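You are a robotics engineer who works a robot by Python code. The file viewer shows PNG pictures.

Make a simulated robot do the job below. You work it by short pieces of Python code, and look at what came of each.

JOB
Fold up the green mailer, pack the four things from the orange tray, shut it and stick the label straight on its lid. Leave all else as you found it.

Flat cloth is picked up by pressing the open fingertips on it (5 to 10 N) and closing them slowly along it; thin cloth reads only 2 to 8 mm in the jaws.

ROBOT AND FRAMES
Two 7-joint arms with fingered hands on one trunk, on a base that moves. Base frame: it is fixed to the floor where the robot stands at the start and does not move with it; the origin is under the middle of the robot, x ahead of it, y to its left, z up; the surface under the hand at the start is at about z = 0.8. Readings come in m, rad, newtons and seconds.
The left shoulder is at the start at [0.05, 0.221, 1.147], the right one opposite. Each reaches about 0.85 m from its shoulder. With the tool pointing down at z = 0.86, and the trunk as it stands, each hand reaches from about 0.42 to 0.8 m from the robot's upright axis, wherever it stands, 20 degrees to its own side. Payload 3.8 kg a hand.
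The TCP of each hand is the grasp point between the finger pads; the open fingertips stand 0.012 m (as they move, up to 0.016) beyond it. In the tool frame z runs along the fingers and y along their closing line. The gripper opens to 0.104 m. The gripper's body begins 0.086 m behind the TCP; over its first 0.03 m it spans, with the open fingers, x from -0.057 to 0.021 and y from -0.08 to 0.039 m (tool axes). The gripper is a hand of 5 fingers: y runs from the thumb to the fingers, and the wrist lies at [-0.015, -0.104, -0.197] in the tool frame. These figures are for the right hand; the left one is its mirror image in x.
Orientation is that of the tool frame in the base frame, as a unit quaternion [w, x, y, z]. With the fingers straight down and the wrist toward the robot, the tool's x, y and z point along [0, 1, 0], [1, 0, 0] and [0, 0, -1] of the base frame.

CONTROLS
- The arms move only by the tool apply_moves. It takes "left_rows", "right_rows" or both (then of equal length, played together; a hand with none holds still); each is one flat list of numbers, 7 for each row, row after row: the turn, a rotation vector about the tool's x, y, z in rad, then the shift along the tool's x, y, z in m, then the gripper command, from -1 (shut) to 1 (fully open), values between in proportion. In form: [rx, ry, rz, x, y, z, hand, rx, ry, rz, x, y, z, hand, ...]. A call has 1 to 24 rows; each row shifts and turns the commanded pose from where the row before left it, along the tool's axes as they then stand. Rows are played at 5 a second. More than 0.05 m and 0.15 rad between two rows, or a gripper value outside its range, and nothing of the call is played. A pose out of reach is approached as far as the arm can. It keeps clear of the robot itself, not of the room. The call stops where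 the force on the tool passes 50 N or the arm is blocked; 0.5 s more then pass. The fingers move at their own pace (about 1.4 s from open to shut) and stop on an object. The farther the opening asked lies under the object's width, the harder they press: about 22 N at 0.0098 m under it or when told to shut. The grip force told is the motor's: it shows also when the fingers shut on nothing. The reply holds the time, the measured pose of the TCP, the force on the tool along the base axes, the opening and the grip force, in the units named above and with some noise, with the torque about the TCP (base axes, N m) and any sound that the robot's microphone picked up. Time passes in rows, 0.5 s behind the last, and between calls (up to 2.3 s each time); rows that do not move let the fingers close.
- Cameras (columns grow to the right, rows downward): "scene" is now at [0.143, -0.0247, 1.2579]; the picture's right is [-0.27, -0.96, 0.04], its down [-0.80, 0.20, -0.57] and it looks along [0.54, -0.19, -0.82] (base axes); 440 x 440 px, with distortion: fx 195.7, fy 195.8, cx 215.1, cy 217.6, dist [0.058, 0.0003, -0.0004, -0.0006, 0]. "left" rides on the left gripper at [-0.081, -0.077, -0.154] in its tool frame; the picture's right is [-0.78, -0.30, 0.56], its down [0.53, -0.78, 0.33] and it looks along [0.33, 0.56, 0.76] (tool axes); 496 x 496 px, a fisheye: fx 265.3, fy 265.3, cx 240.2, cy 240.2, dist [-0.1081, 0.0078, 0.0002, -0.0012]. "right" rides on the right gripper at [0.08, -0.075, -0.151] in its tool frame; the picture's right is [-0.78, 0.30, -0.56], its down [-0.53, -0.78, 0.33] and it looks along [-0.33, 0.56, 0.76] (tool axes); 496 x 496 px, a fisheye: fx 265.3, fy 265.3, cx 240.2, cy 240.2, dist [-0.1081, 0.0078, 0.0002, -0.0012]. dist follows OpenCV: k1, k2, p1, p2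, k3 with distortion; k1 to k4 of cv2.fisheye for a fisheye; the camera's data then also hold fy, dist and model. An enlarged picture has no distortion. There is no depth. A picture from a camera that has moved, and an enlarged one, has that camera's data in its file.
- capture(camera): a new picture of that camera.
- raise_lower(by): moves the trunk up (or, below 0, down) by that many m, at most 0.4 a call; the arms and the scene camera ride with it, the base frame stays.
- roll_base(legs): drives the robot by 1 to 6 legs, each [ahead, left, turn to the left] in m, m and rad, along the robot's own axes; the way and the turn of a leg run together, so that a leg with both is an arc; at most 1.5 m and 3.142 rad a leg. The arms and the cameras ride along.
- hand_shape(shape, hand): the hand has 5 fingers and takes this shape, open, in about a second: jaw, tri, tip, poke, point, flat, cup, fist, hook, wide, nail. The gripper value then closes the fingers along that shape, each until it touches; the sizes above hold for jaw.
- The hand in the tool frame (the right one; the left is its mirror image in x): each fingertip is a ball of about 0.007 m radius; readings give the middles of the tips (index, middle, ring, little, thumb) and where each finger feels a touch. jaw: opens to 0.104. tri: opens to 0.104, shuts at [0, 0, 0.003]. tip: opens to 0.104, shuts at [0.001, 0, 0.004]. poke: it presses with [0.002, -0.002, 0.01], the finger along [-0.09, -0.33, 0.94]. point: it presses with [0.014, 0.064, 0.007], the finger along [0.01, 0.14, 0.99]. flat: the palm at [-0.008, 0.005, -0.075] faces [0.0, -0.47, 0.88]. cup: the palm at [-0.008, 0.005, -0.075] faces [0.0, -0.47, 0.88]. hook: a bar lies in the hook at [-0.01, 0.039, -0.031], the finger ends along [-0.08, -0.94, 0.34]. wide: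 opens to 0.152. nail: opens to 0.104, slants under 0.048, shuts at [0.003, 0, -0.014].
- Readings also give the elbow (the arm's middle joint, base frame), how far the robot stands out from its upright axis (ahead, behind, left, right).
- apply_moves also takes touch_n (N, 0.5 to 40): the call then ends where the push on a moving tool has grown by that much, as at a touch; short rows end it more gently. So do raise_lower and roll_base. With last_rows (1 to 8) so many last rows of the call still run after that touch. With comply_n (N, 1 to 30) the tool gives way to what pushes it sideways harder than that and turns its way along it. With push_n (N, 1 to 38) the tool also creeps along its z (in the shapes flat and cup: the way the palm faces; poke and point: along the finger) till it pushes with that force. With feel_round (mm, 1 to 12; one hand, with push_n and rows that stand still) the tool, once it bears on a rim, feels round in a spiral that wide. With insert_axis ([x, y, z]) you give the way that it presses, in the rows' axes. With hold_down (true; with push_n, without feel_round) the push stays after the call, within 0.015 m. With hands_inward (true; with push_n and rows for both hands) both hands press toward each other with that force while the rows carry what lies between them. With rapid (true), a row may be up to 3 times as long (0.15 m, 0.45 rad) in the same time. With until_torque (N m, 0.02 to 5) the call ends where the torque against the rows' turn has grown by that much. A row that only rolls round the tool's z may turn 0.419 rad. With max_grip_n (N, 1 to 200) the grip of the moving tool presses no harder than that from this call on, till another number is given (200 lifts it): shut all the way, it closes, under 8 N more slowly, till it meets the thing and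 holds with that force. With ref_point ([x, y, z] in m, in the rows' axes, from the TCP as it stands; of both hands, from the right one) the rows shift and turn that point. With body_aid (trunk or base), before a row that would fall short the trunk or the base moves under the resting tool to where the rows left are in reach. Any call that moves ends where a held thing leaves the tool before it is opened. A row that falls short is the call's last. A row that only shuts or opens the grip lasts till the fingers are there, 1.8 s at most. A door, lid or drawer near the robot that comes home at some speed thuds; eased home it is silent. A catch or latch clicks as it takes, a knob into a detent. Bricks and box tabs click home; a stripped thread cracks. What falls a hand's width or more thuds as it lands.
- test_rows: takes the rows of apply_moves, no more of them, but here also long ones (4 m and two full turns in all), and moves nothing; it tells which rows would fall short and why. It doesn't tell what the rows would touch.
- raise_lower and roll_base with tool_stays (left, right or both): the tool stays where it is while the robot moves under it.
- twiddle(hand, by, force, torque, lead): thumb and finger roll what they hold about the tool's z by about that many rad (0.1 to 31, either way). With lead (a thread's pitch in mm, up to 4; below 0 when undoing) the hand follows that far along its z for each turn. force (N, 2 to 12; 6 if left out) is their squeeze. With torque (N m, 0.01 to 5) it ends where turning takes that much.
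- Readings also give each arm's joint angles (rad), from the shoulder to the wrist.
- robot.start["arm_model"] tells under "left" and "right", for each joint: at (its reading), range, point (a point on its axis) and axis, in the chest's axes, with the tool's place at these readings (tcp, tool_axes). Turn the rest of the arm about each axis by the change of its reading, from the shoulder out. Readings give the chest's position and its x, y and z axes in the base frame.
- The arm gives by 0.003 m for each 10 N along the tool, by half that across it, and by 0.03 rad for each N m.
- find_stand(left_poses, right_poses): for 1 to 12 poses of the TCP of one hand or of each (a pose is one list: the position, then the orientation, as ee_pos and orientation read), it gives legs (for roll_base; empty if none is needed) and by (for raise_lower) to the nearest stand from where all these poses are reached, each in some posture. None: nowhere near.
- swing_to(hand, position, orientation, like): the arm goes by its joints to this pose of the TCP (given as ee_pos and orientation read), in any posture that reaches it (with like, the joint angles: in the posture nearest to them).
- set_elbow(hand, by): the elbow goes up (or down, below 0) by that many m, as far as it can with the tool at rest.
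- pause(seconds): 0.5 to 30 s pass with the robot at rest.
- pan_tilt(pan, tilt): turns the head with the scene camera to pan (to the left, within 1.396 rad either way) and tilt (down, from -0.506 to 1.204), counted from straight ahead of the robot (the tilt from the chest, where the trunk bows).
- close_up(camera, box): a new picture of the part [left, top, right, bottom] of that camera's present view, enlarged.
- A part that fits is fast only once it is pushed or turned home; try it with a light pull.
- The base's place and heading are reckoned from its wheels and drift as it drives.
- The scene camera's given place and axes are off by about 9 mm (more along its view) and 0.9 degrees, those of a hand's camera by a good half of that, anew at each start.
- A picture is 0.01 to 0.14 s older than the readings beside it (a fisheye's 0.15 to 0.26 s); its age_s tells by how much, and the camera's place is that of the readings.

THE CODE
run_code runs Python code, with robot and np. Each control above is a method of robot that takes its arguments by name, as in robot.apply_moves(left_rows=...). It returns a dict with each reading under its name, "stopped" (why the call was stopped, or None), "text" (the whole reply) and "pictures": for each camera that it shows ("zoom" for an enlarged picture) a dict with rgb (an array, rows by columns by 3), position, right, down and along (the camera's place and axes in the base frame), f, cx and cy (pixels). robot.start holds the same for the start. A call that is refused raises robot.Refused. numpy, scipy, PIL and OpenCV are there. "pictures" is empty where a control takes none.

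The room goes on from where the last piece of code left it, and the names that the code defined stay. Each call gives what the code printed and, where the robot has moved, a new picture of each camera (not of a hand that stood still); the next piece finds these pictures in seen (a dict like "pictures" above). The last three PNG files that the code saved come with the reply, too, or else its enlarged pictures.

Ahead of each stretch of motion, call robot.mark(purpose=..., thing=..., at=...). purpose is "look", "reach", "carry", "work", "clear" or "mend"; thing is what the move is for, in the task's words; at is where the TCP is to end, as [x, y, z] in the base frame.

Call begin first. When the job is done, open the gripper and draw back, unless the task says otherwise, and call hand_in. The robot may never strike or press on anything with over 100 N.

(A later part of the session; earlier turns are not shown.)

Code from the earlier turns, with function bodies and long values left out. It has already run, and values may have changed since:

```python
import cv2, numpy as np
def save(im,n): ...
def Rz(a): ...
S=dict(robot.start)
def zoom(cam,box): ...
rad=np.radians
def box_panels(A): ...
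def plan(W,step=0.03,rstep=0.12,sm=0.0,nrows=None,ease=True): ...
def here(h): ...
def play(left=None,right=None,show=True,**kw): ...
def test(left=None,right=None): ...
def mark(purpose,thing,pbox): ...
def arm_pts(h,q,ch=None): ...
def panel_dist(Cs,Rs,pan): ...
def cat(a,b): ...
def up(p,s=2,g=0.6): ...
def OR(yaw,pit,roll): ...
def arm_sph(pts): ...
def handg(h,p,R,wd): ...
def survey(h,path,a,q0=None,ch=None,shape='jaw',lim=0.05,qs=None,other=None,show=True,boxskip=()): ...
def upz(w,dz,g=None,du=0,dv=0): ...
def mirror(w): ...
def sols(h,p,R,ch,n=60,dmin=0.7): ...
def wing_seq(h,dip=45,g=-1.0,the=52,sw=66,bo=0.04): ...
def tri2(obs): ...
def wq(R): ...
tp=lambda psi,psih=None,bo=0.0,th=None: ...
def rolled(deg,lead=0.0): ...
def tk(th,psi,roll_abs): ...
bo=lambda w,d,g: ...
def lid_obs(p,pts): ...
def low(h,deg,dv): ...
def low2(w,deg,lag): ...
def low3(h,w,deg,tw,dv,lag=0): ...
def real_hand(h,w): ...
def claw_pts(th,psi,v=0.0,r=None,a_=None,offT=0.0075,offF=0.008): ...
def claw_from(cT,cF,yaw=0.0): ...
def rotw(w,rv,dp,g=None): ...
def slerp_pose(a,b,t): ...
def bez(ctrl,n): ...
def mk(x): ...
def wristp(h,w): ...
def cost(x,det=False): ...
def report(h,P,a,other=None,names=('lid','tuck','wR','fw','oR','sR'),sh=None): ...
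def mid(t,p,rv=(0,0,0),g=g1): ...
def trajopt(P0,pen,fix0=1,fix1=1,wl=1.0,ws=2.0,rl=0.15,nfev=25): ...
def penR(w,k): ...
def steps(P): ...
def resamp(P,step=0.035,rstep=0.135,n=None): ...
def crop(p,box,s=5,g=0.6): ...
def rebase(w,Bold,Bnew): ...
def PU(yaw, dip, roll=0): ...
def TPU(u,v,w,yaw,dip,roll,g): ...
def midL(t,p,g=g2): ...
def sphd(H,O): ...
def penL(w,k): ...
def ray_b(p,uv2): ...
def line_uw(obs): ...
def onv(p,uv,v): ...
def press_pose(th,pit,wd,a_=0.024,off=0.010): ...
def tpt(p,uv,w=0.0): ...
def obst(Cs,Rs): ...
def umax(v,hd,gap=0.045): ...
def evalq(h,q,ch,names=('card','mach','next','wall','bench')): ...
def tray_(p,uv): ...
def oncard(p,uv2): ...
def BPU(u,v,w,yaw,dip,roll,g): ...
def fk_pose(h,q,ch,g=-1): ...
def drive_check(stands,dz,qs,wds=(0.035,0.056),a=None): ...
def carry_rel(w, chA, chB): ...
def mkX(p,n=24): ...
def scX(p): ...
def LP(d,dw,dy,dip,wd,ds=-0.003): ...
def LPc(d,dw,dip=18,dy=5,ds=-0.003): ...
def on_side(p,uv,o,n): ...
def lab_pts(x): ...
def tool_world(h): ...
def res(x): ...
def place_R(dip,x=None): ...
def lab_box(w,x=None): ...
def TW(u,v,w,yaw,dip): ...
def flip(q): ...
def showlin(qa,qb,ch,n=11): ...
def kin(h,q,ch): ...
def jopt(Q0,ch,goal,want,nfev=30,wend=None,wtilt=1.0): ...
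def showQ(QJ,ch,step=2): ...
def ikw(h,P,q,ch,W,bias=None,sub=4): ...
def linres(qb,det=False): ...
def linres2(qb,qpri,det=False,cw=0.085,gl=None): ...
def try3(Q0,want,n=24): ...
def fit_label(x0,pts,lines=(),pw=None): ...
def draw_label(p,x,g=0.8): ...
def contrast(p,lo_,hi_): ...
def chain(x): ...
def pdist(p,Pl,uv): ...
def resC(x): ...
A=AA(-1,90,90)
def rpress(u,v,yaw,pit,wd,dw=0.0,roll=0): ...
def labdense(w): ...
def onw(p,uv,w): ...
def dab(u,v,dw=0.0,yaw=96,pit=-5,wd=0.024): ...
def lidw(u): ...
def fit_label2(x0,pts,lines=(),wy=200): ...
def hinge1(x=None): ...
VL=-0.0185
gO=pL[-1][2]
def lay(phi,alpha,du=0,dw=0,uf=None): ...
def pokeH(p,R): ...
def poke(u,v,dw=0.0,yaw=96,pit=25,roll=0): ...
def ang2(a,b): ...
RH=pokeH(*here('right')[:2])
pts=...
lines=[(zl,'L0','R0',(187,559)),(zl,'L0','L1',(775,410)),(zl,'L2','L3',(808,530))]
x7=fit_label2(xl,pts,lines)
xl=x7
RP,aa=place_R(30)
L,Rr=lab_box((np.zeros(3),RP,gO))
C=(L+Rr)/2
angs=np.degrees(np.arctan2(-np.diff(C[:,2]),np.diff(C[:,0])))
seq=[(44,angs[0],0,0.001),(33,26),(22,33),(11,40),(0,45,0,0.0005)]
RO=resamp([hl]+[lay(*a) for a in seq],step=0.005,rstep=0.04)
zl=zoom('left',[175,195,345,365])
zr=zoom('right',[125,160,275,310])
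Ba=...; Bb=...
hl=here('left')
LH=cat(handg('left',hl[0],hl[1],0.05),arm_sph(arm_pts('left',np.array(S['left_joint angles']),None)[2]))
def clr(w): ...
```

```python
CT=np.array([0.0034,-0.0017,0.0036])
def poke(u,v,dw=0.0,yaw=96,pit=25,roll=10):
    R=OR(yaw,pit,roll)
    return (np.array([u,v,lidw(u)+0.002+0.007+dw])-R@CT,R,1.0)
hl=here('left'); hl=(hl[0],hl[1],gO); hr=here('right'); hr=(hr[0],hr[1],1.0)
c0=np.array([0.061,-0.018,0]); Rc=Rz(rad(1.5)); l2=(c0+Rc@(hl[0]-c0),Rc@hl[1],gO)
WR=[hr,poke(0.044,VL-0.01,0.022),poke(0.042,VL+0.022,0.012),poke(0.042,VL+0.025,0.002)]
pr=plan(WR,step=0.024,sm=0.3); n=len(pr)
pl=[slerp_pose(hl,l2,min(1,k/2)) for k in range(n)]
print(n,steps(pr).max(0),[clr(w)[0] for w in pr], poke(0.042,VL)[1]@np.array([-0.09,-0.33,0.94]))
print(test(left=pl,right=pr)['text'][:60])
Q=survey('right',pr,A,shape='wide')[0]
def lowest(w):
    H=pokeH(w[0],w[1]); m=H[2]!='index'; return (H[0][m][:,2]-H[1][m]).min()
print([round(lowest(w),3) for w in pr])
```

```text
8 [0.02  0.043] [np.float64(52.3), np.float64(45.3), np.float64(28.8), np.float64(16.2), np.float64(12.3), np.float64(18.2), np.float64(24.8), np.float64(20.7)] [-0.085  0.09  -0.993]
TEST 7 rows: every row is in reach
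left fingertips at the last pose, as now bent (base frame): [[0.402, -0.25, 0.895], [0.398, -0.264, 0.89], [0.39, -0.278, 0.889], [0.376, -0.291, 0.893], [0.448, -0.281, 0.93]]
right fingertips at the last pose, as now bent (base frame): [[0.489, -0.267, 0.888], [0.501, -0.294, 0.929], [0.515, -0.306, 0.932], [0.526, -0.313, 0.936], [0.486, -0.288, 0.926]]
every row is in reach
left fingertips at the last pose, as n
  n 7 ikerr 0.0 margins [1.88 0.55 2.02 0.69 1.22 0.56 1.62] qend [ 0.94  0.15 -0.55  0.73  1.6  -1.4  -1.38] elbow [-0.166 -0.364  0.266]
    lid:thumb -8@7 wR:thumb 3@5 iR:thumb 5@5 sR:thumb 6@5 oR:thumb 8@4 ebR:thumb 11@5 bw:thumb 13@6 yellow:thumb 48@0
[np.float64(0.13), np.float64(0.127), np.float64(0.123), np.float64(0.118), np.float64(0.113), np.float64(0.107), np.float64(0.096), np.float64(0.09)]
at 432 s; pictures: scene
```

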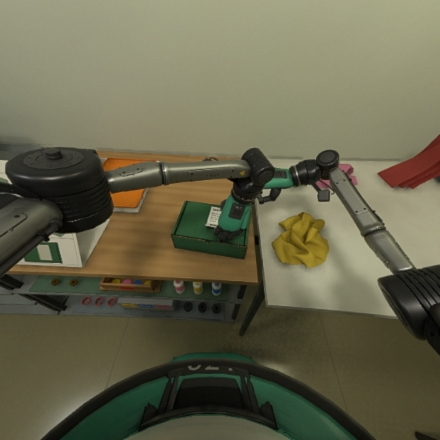

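```python
mark('work','label',pr[-1][0])
r=play(left=pl,right=pr)
w=pr[-1]
r=play(right=[w]*5,push_n=8)
print(r['text'][-900:])
h=here('right'); print('tip',(h[0]+h[1]@np.array(S['right_fingertips'][0])).round(4),S['right_fingertips'][0],'moved',(h[0]-w[0]).round(4))
zl=zoom('left',[175,195,345,365]); save(up(zl,2,0.8),'a.png')
```

```text
t 433.6 stopped: None
  left box [-0.016 -0.025  0.113] F [0.223 0.224 0.2  ] w 0.05 gf 0.0 q [1.456, 0.01, -1.665, 1.206, -1.775, 1.688, 1.166]
  right box [0.047 0.006 0.09 ] F [0.671 0.224 0.9  ] w 0.0001 gf 0.1 q [0.937, 0.145, -0.534, 0.74, 1.59, -1.407, -1.372]
  | left_touch: [[-0.0058, 0.0267, 0.0031], -, -, -, -]
  | left joints allow a turn about the tool's z of: [3.665, -1.92]
  | right joints allow a turn about the tool's z of: [1.047, -0.175]
  err left [ 0.535 -0.658  0.1  ] mm 0.4 deg
  err right [ 0.922 -1.24   0.183] mm 0.2 deg
t 434.8 stopped: None
  left box [-0.018 -0.026  0.115] F [-0.045  0.313  0.5  ] w 0.0501 gf 0.1 q [1.454, 0.01, -1.665, 1.206, -1.775, 1.688, 1.166]
  right box [0.046 0.006 0.085] F [-2.055 -3.49   9.9  ] w 0.0001 gf 0.0 q [0.941, 0.133, -0.531, 0.705, 1.59, -1.403, -1.4]
  | left_mean force: [-0.08, 0.13, -0.16]
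  | left_touch: [[-0.0073, 0.0261, 0.0016], -, -, -, -]
  | right_mean force: [-0.67, -0.61, 3.93]
  | right_touch: [[-0.0023, 0.0016, 0.0086], -, -, -, -]
  | right joints allow a turn about the tool's z of: [1.047, -0.175]
  err right [ 0.385 -1.285 -4.417] mm 0.6 deg
orientation: [-0.041, 0.155, 0.96, 0.23]
right_ft_force: [-3.4, -2.2, 9.9]
right_mean force: [-0.67, -0.61, 3.93]
right_torque: [0.0, 0.01, 0.0]
right_gripper_width: 0.0001
right_finger_force: 0.0
right_shape: poke
right_fingertips: [[0.0019, 0.0003, 0.0032], [-0.0093, -0.0029, -0.0477], [-0.0249, -0.0067, -0.0552], [-0.0368, -0.0081, -0.062], [0.0064, -0.0039, -0.0415]]
right_touch: [[-0.0023, 0.0016, 0.0086], -, -, -, -]
right_joint angles: [0.941, 0.133, -0.531, 0.705, 1.59, -1.403, -1.4]
right_elbow: [0.1534, -0.4153, 1.0638]
right joints allow a turn about the tool's z of: [1.047, -0.175]
trunk travel left (down, up): [-0.306, 0.151]
robot x, y, heading: [-0.0398, -0.1081, -0.283]
stands out: [0.627, 0.39, 0.333, 0.362]
chest position: [-0.0499, -0.1046, 1.2337]
chest axes: [[0.9585, -0.2786, -0.0606], [0.2791, 0.9603, 0.0003], [0.0581, -0.0172, 0.9982]]
head pan, tilt: [0.0, 0.798]
tip [0.044 0.007 0.083] [0.0019, 0.0003, 0.0032] moved [ 0.    -0.001 -0.004]
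at 435 s; pictures: scene, right, a.png
```

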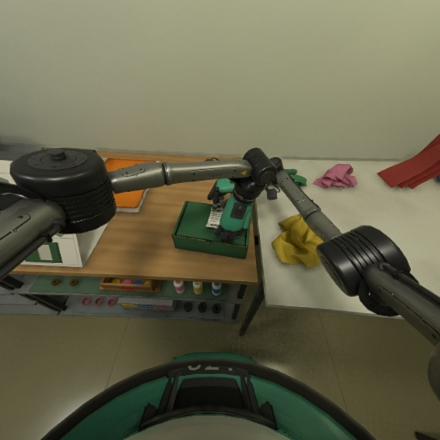

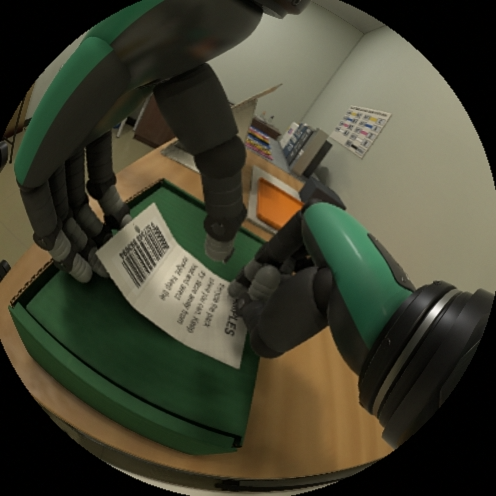

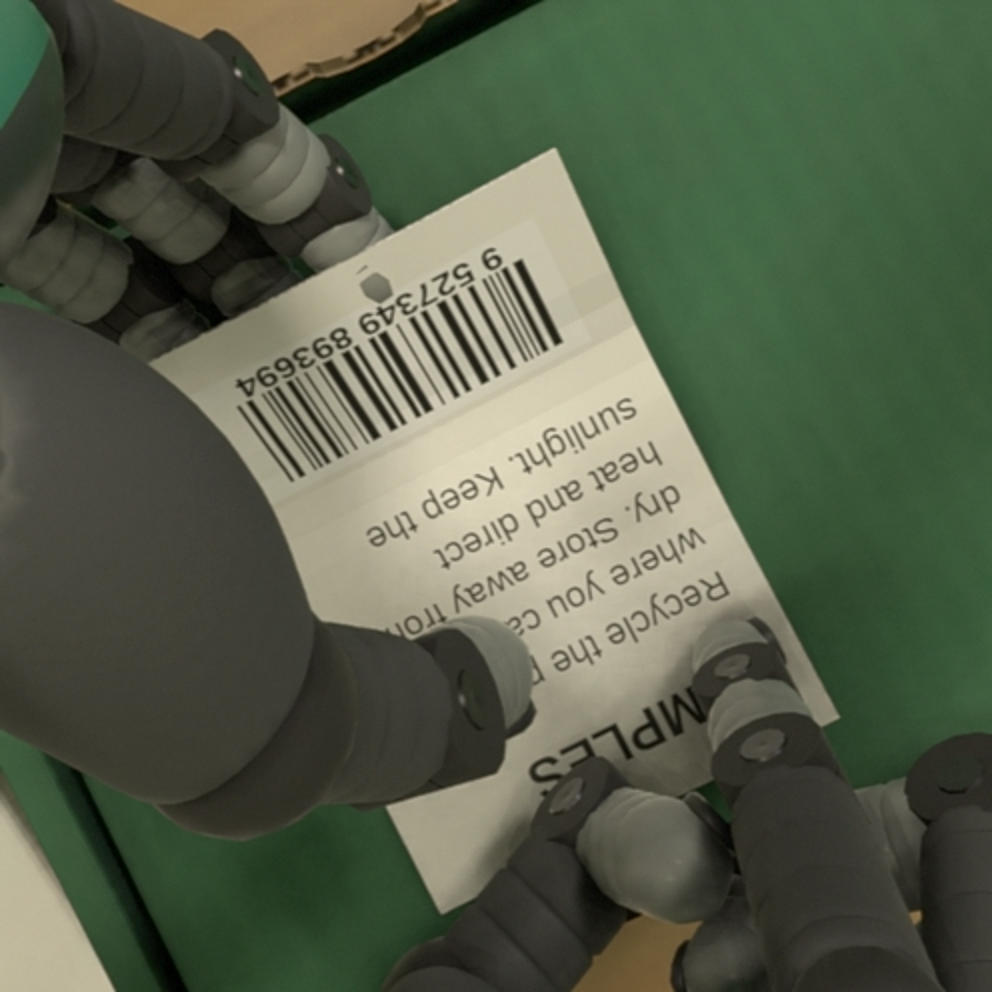

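```python
a=onw(zl,(441,913),0.0772); b=onw(zl,(840,717),0.0772); print(a.round(4),b.round(4),ang2(a,b)-90)
print('left side',ang2(onw(zl,(700,455),0.0765),onw(zl,(785,615),0.077)))
zb=zoom('left',[160,110,440,390]); save(up(zb,2,0.8),'a.png')
zr=zoom('right',[70,170,290,390]); save(up(zr,2,0.8),'b.png')
```

```text
[ 0.062 -0.059  0.077] [0.061 0.017 0.077] 0.661402325570009
left side 0.5089957604442552
at 435 s; pictures: a.png, b.png
```

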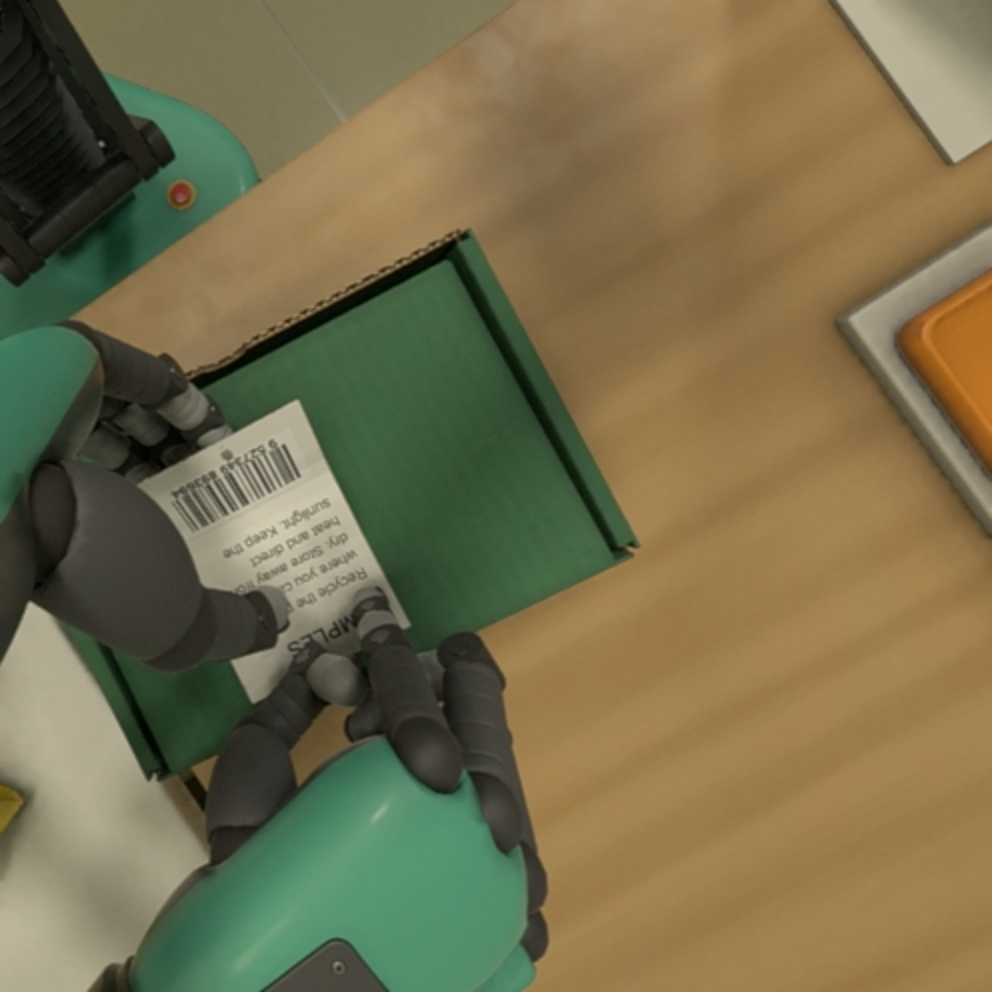

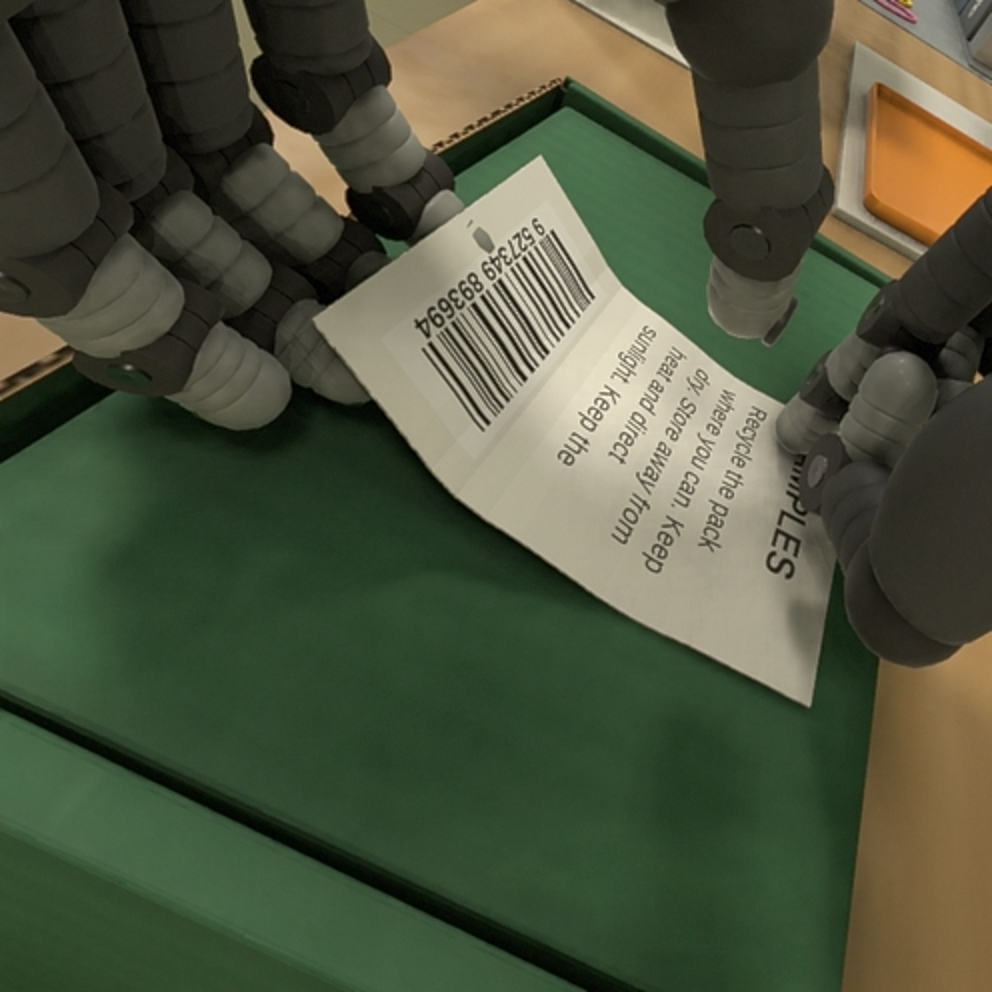

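```python
def hop(a,b,dep=-0.005,h=0.009,**k):
    # from the press at a=(u,v) to a press at b
    m=((a[0]+b[0])/2,(a[1]+b[1])/2); f=lambda t:(a[0]+(b[0]-a[0])*t,a[1]+(b[1]-a[1])*t)
    return [poke(*f(0.05),0.005,**k),poke(*f(0.5),h,**k),poke(*f(0.97),0.005,**k),poke(*b,-0.001,**k),poke(*b,dep,**k)]
hr=here('right'); st=(hr[0]+[0,0,-0.003],hr[1],1.0)
P1=[st]+hop((0.042,VL+0.025),(0.042,VL-0.026))
print([clr(w)[0] for w in P1], steps(P1).max(0))
mark('work','label',P1[-1][0])
r=play(right=P1)
h=here('right'); print('tip',(h[0]+h[1]@np.array(S['right_fingertips'][0])).round(4))
zl=zoom('left',[175,195,345,365]); save(up(zl,2,0.8),'a.png')
zr=zoom('right',[70,170,290,390]); save(up(zr,2,0.8),'b.png')
```

```text
[np.float64(22.6), np.float64(22.2), np.float64(16.6), np.float64(13.2), np.float64(13.7), np.float64(14.4)] [0.024 0.01 ]
t 436.4 stopped: None
  left box [-0.017 -0.026  0.114] F [ 0.716 -0.313  0.1  ] w 0.0501 gf 0.1 q [1.454, 0.01, -1.665, 1.204, -1.775, 1.686, 1.166]
  right box [ 0.045 -0.044  0.085] F [-1.118 -0.672  8.3  ] w 0.0001 gf 0.2 q [0.881, 0.236, -0.49, 0.813, 1.606, -1.47, -1.389]
  | left_touch: [[-0.0068, 0.026, 0.0035], -, -, -, -]
  | right_touch: [[-0.0019, 0.0027, 0.0094], -, -, -, -]
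  | right joints allow a turn about the tool's z of: [1.396, -0.175]
  err right [-1.012  0.029  1.983] mm 0.2 deg
tip [ 0.042 -0.043  0.082]
at 436 s; pictures: scene, right, a.png, b.png
```

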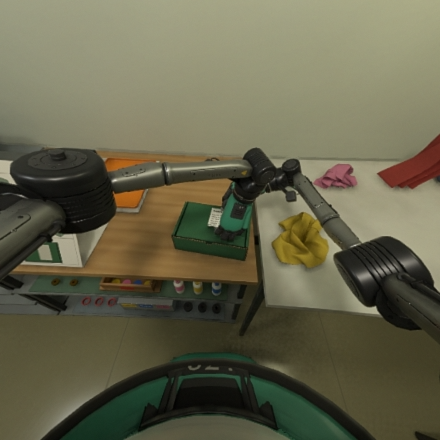

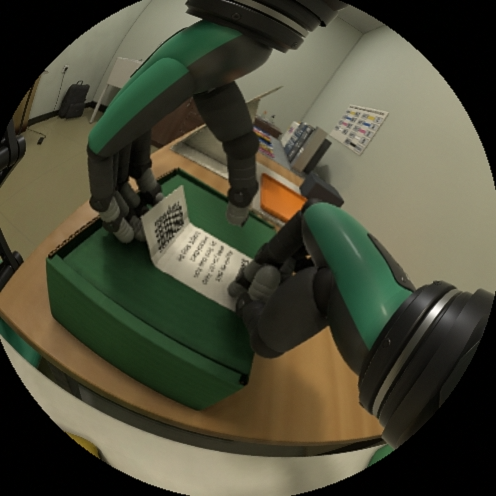

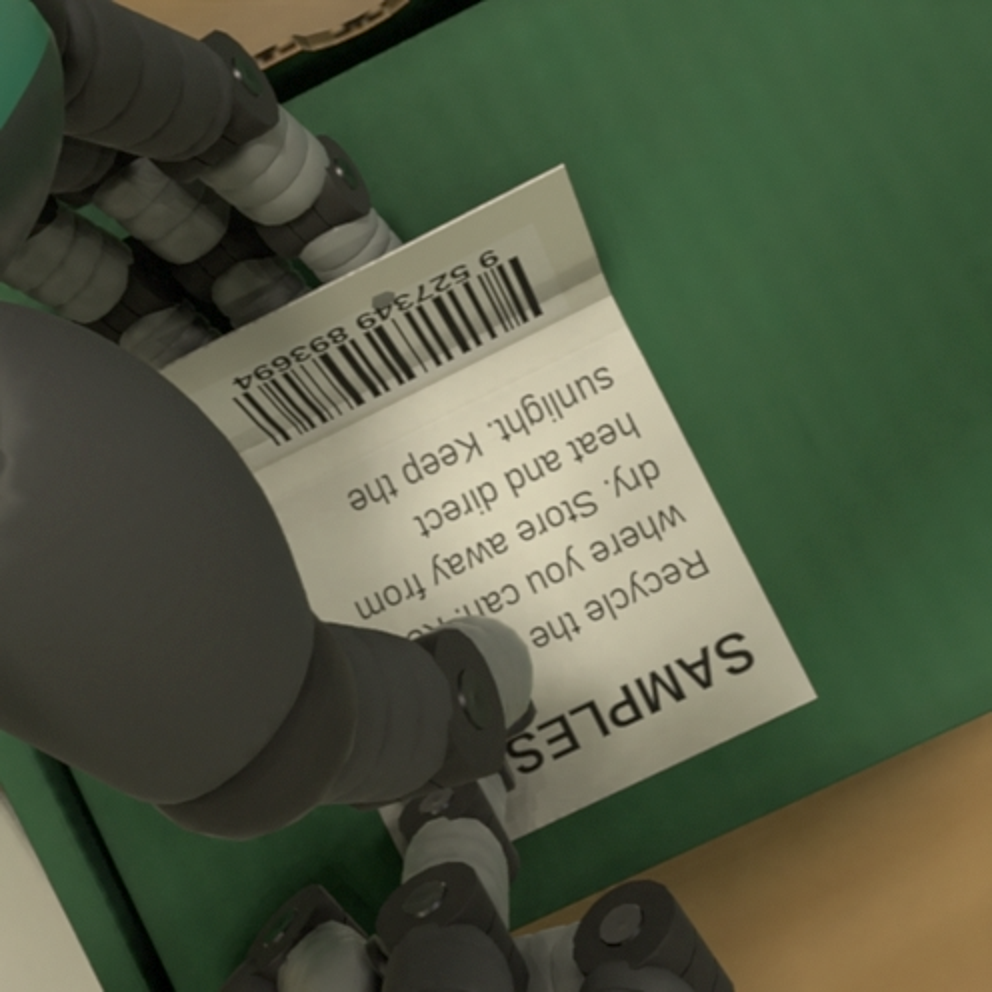

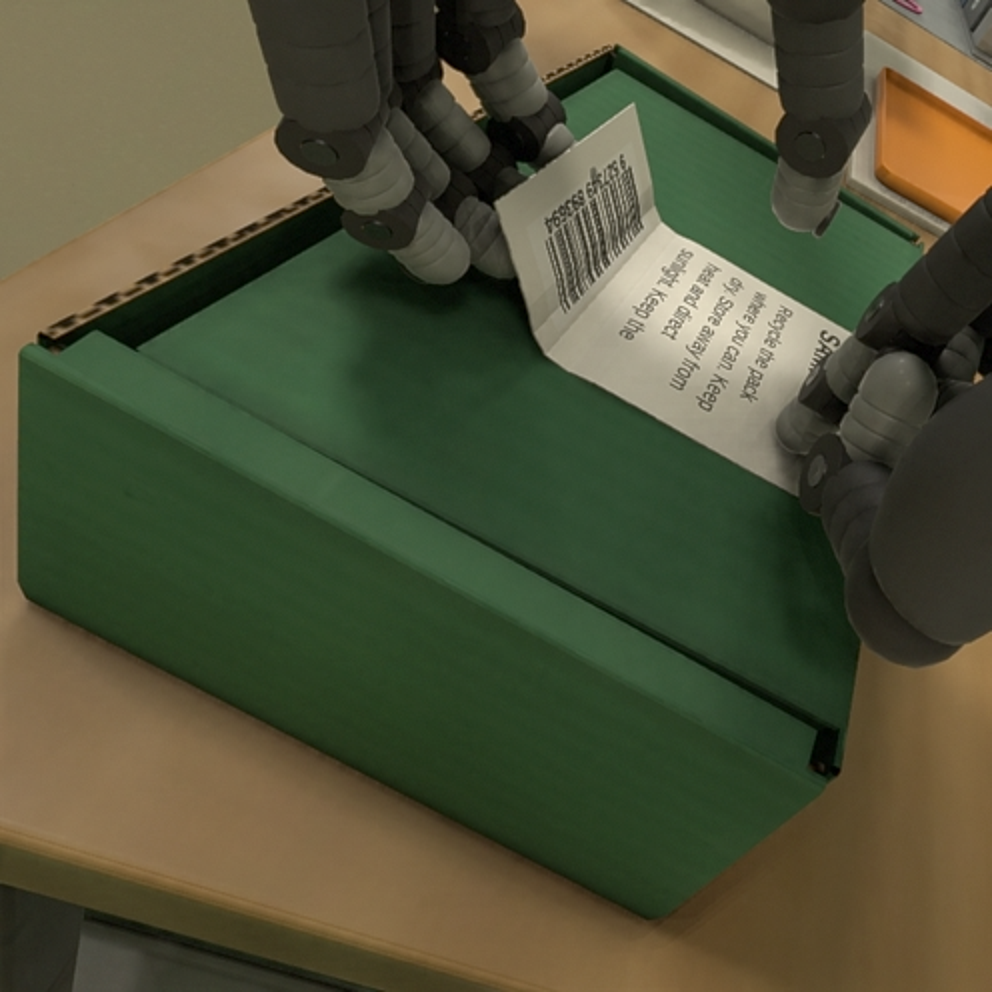

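```python
zb=zoom('left',[160,110,440,390]); save(up(zb,2,0.8),'a.png')
zs=zoom('scene',[165,180,275,290]); save(up(zs,2,0.8),'b.png')
print(onw(zl,(817,698),0.0772),onw(zl,(520,839),0.0772),onw(zl,(990,712),lidw(0.077)),onw(zl,(510,932),lidw(0.077)),onw(zl,(610,295),0.075))
print(S['robot x, y, heading'] if 'robot x, y, heading' in S else [k for k in S])
```

```text
[0.057 0.015 0.077] [ 0.056 -0.041  0.077] [0.072 0.04  0.076] [ 0.071 -0.05   0.076] [-0.019  0.016  0.075]
[-0.0397, -0.1081, -0.283]
at 436 s; pictures: a.png, b.png
```

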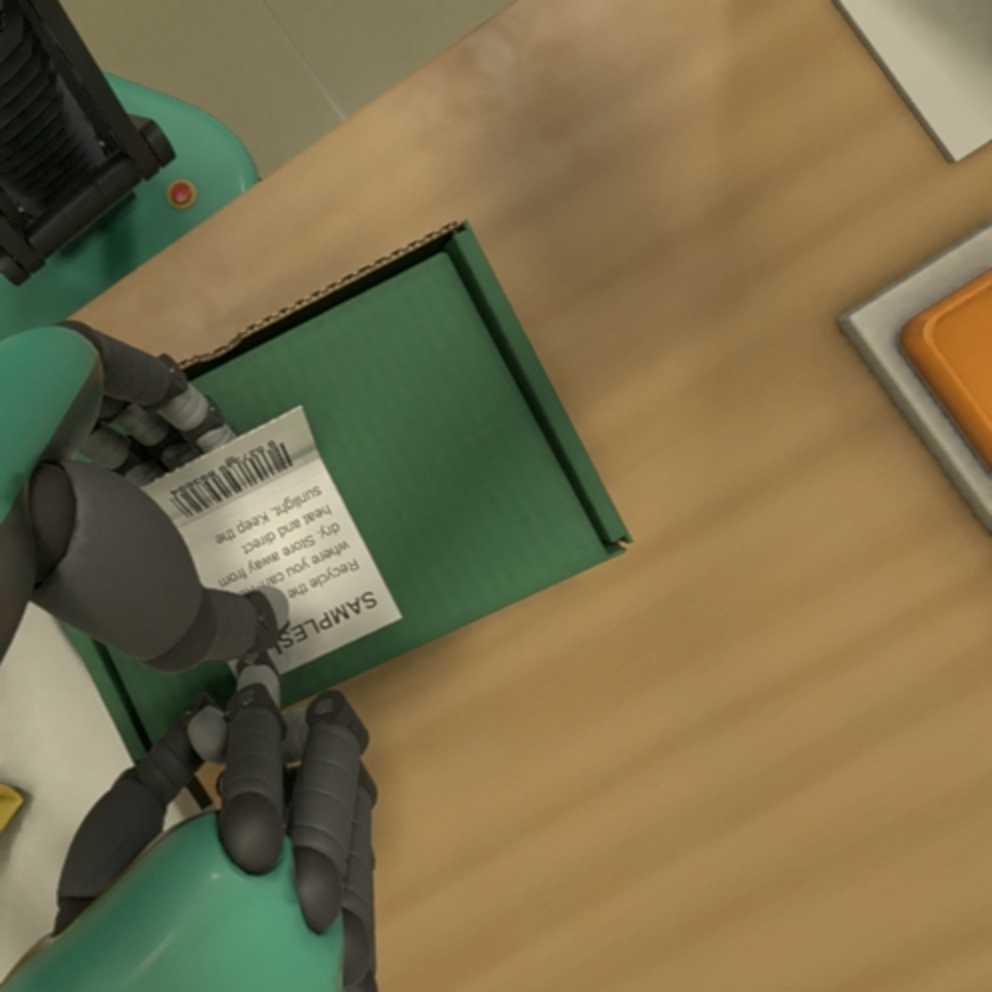

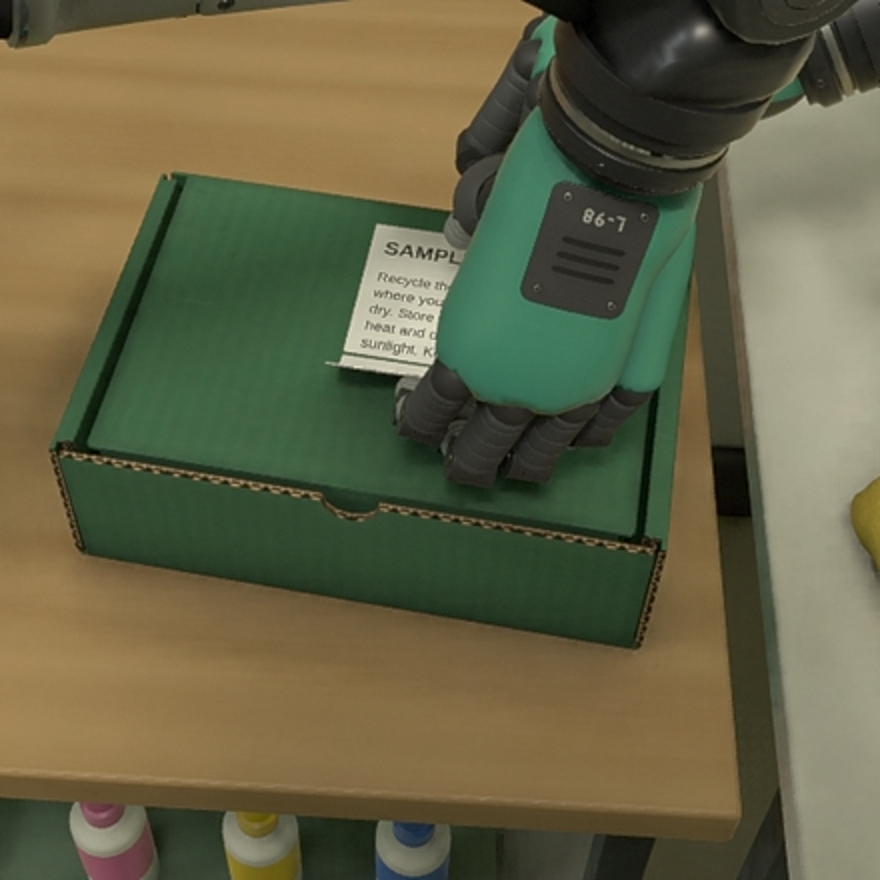

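```python
OFF=np.array([-0.0045,-0.002,0])
def pk(u,v,dw=0.0,**k):
    w=poke(u,v,dw,**k); return (w[0]+OFF,w[1],w[2])
st=P1[-1]
P2=[st,upz(st,0.006),upz(st,0.012,dv=0.005),pk(0.045,VL-0.003,0.007),pk(0.045,VL,0.001),pk(0.045,VL,-0.003)]
print([clr(w)[0] for w in P2], steps(P2).max(0))
mark('work','label',P2[-1][0])
r=play(right=P2)
r=play(right=[P2[-1]]*5,push_n=16,hold_down=True)
h=here('right'); print('tip',(h[0]+h[1]@np.array(S['right_fingertips'][0])).round(4),S['right_fingertips'][0])
zl=zoom('left',[175,195,345,365]); save(up(zl,2,0.8),'a.png')
zr=zoom('right',[70,170,290,390]); save(up(zr,2,0.8),'b.png')
```

```text
[np.float64(14.4), np.float64(13.6), np.float64(13.2), np.float64(13.7), np.float64(14.9), np.float64(15.2)] [0.016 0.   ]
t 437.8 stopped: None
  left box [-0.016 -0.025  0.114] F [-0.358 -0.179 -0.4  ] w 0.0499 gf 0.0 q [1.454, 0.01, -1.665, 1.206, -1.775, 1.688, 1.168]
  right box [ 0.044 -0.019  0.085] F [-0.536 -0.492  4.1  ] w 0.0001 gf 0.1 q [0.901, 0.188, -0.503, 0.78, 1.585, -1.443, -1.377]
  | right_touch: [[-0.0013, 0.0009, 0.0083], -, -, -, -]
  | right joints allow a turn about the tool's z of: [1.222, -0.175]
  err right [-0.02   0.491 -0.101] mm 0.4 deg
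t 439.1 stopped: None
  left box [-0.018 -0.026  0.114] F [-0.223 -1.118 -0.3  ] w 0.0499 gf 0.0 q [1.454, 0.01, -1.665, 1.206, -1.775, 1.688, 1.166]
  right box [ 0.043 -0.018  0.085] F [-2.055 -3.042 17.1  ] w 0.0001 gf 0.0 q [0.904, 0.183, -0.499, 0.766, 1.588, -1.443, -1.393]
  | left_mean force: [-0.16, 0.1, 0.23]
  | right_mean force: [-2.86, -1.46, 14.01]
  | right_touch: [[-0.003, 0.002, 0.0104], -, -, -, -]
  | right joints allow a turn about the tool's z of: [1.222, -0.175]
  err right [-1.005  1.787  0.799] mm 0.4 deg
tip [ 0.041 -0.017  0.083] [0.002, -0.0002, 0.0031]
at 439 s; pictures: scene, right, a.png, b.png
```

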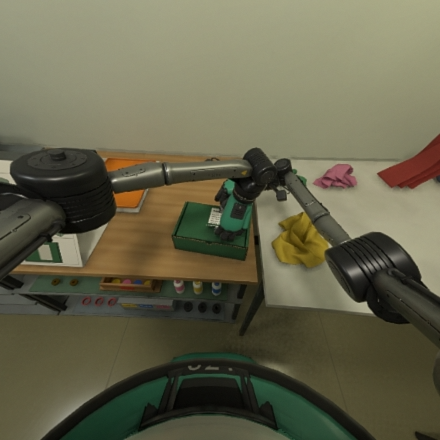

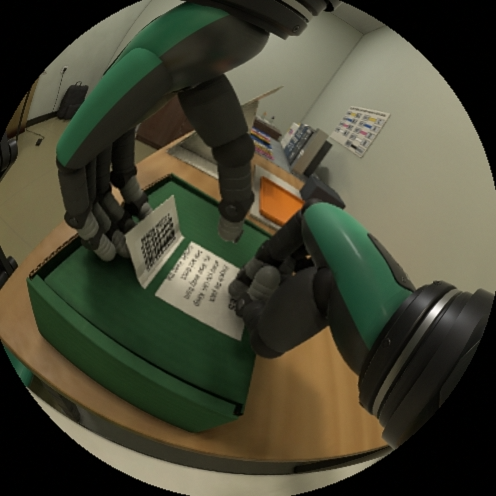

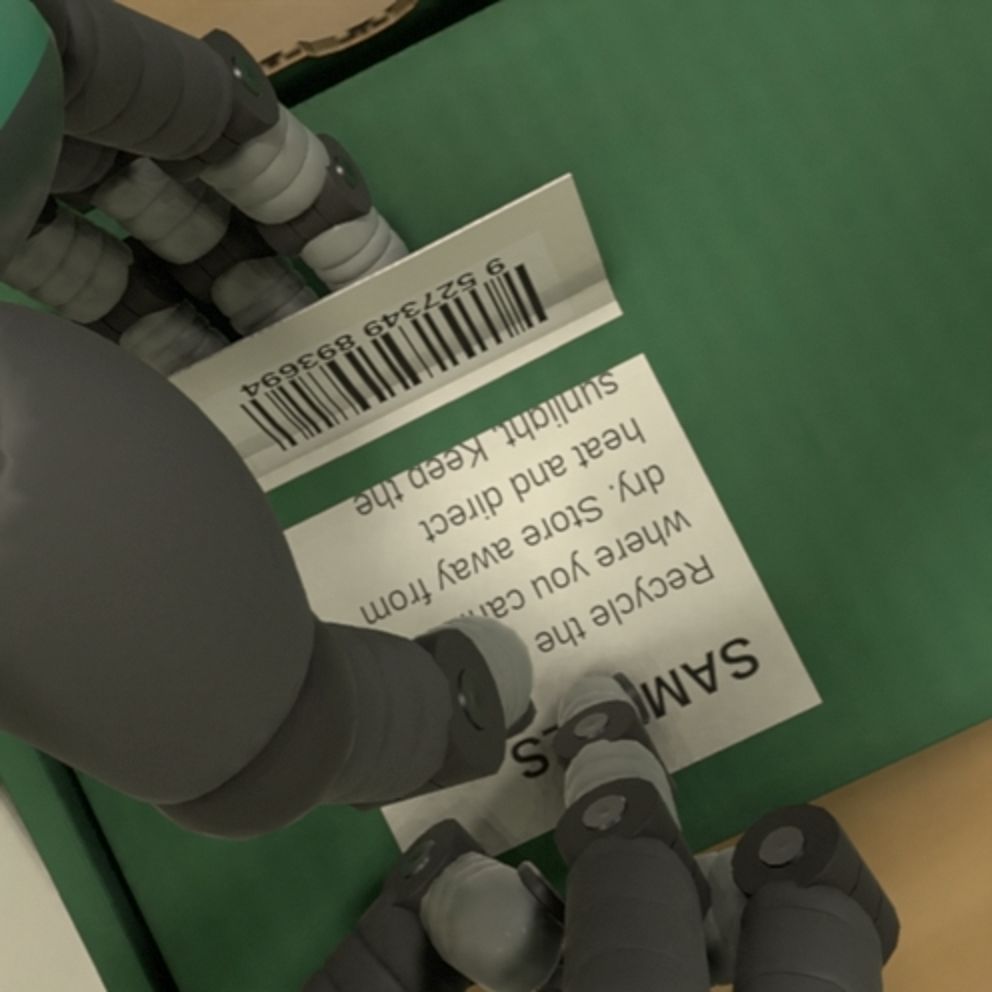

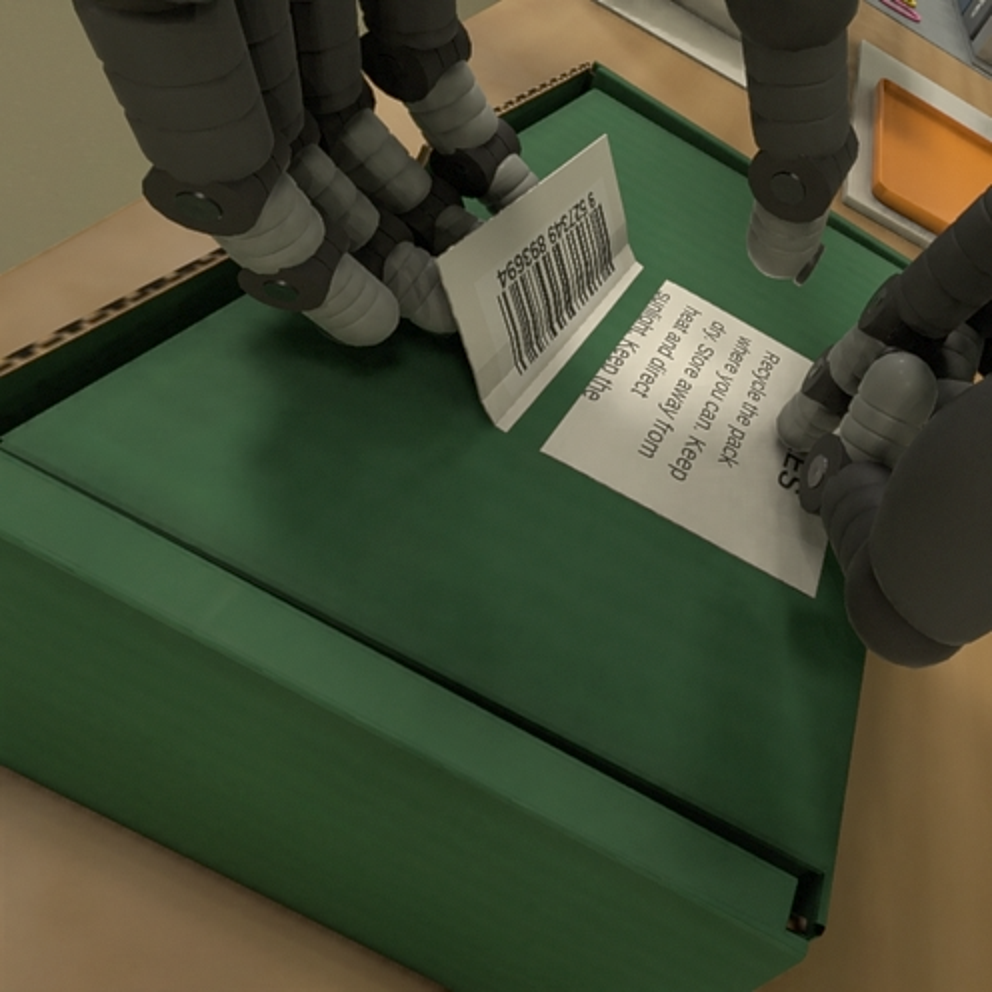

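```python
hl=here('left'); hl=(hl[0],hl[1],gO)
WL=[hl,upz(hl,0.001,du=-0.012),upz(hl,0.008,du=-0.028),upz(hl,0.02,du=-0.042)]
pl=plan(WL,step=0.005,sm=0.3,ease=False)
Q=survey('left',[(w[0]-OFF,w[1],w[2]) for w in pl],A,shape='wide')[0]
print(len(pl)); 
for w in pl[::2]:
    H=handg('left',w[0]-OFF,w[1],0.05); pn=box_panels(A); print((w[0]-hl[0]).round(3),{n:round(panel_dist(H[0],H[1],pn[n])[0].min()*1000,1) for n in ('lid','fw')})
print(test(left=pl)['text'][:50])
```

```text
n 10 ikerr 0.1 margins [1.49 0.41 0.9  1.08 1.09 0.27 1.71] qend [ 1.47  0.1  -1.65  1.43 -1.75  1.73  1.29] elbow [-0.168  0.106  0.383]
    lid:ring 4@0 tuck:ring 9@1 fw:ring 10@3 wR:little 36@0 iR:little 37@0 sR:little 37@0 oR:little 43@0 efR:little 43@0
11
[-0.  0. -0.] {'lid': np.float64(3.6), 'fw': np.float64(15.1)}
[-0.009  0.     0.001] {'lid': np.float64(5.1), 'fw': np.float64(11.0)}
[-0.019  0.     0.004] {'lid': np.float64(7.9), 'fw': np.float64(11.3)}
[-0.027  0.     0.008] {'lid': np.float64(12.4), 'fw': np.float64(16.4)}
[-0.035  0.     0.014] {'lid': np.float64(18.1), 'fw': np.float64(19.4)}
[-0.042  0.     0.02 ] {'lid': np.float64(25.6), 'fw': np.float64(25.0)}
TEST 10 rows: every row is in reach
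left fingertips at the last pose, as now bent (base frame): [[0.365, -0.23, 0.915], [0.36, -0.246, 0.911], [0.352, -0.26, 0.909], [0.338, -0.273, 0.913], [0.41, -0.263, 0.95]]
every row is in reach
left fingertips at the last
at 439 s; pictures: scene
```

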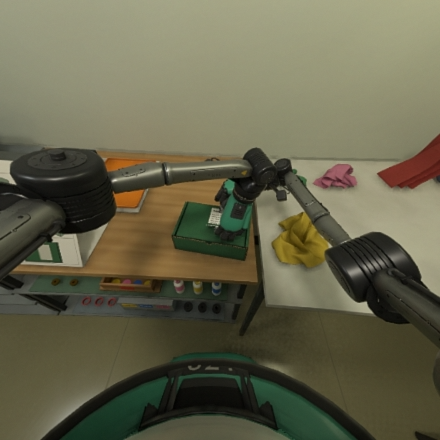

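```python
mark('clear','label',pl[-1][0])
r=play(left=pl,touch_n=5)
zl=zoom('left',[175,195,345,365]); save(up(zl,2,0.8),'a.png')
zr=zoom('right',[70,170,290,390]); save(up(zr,2,0.8),'b.png')
```

```text
t 442.3 stopped: None
  left box [-0.058 -0.025  0.135] F [ 0.    -0.224  0.1  ] w 0.0499 gf 0.1 q [1.475, 0.099, -1.646, 1.443, -1.747, 1.738, 1.307]
  right box [ 0.043 -0.018  0.085] F [-2.367 -3.982 16.7  ] w 0.0001 gf 0.1 q [0.904, 0.183, -0.499, 0.766, 1.588, -1.443, -1.391]
  | right_touch: [[-0.0025, 0.0033, 0.01], -, -, -, -]
  | left joints allow a turn about the tool's z of: [3.84, -1.92]
  err left [1.124 0.777 1.3  ] mm 0.0 deg
at 442 s; pictures: scene, left, a.png, b.png
```

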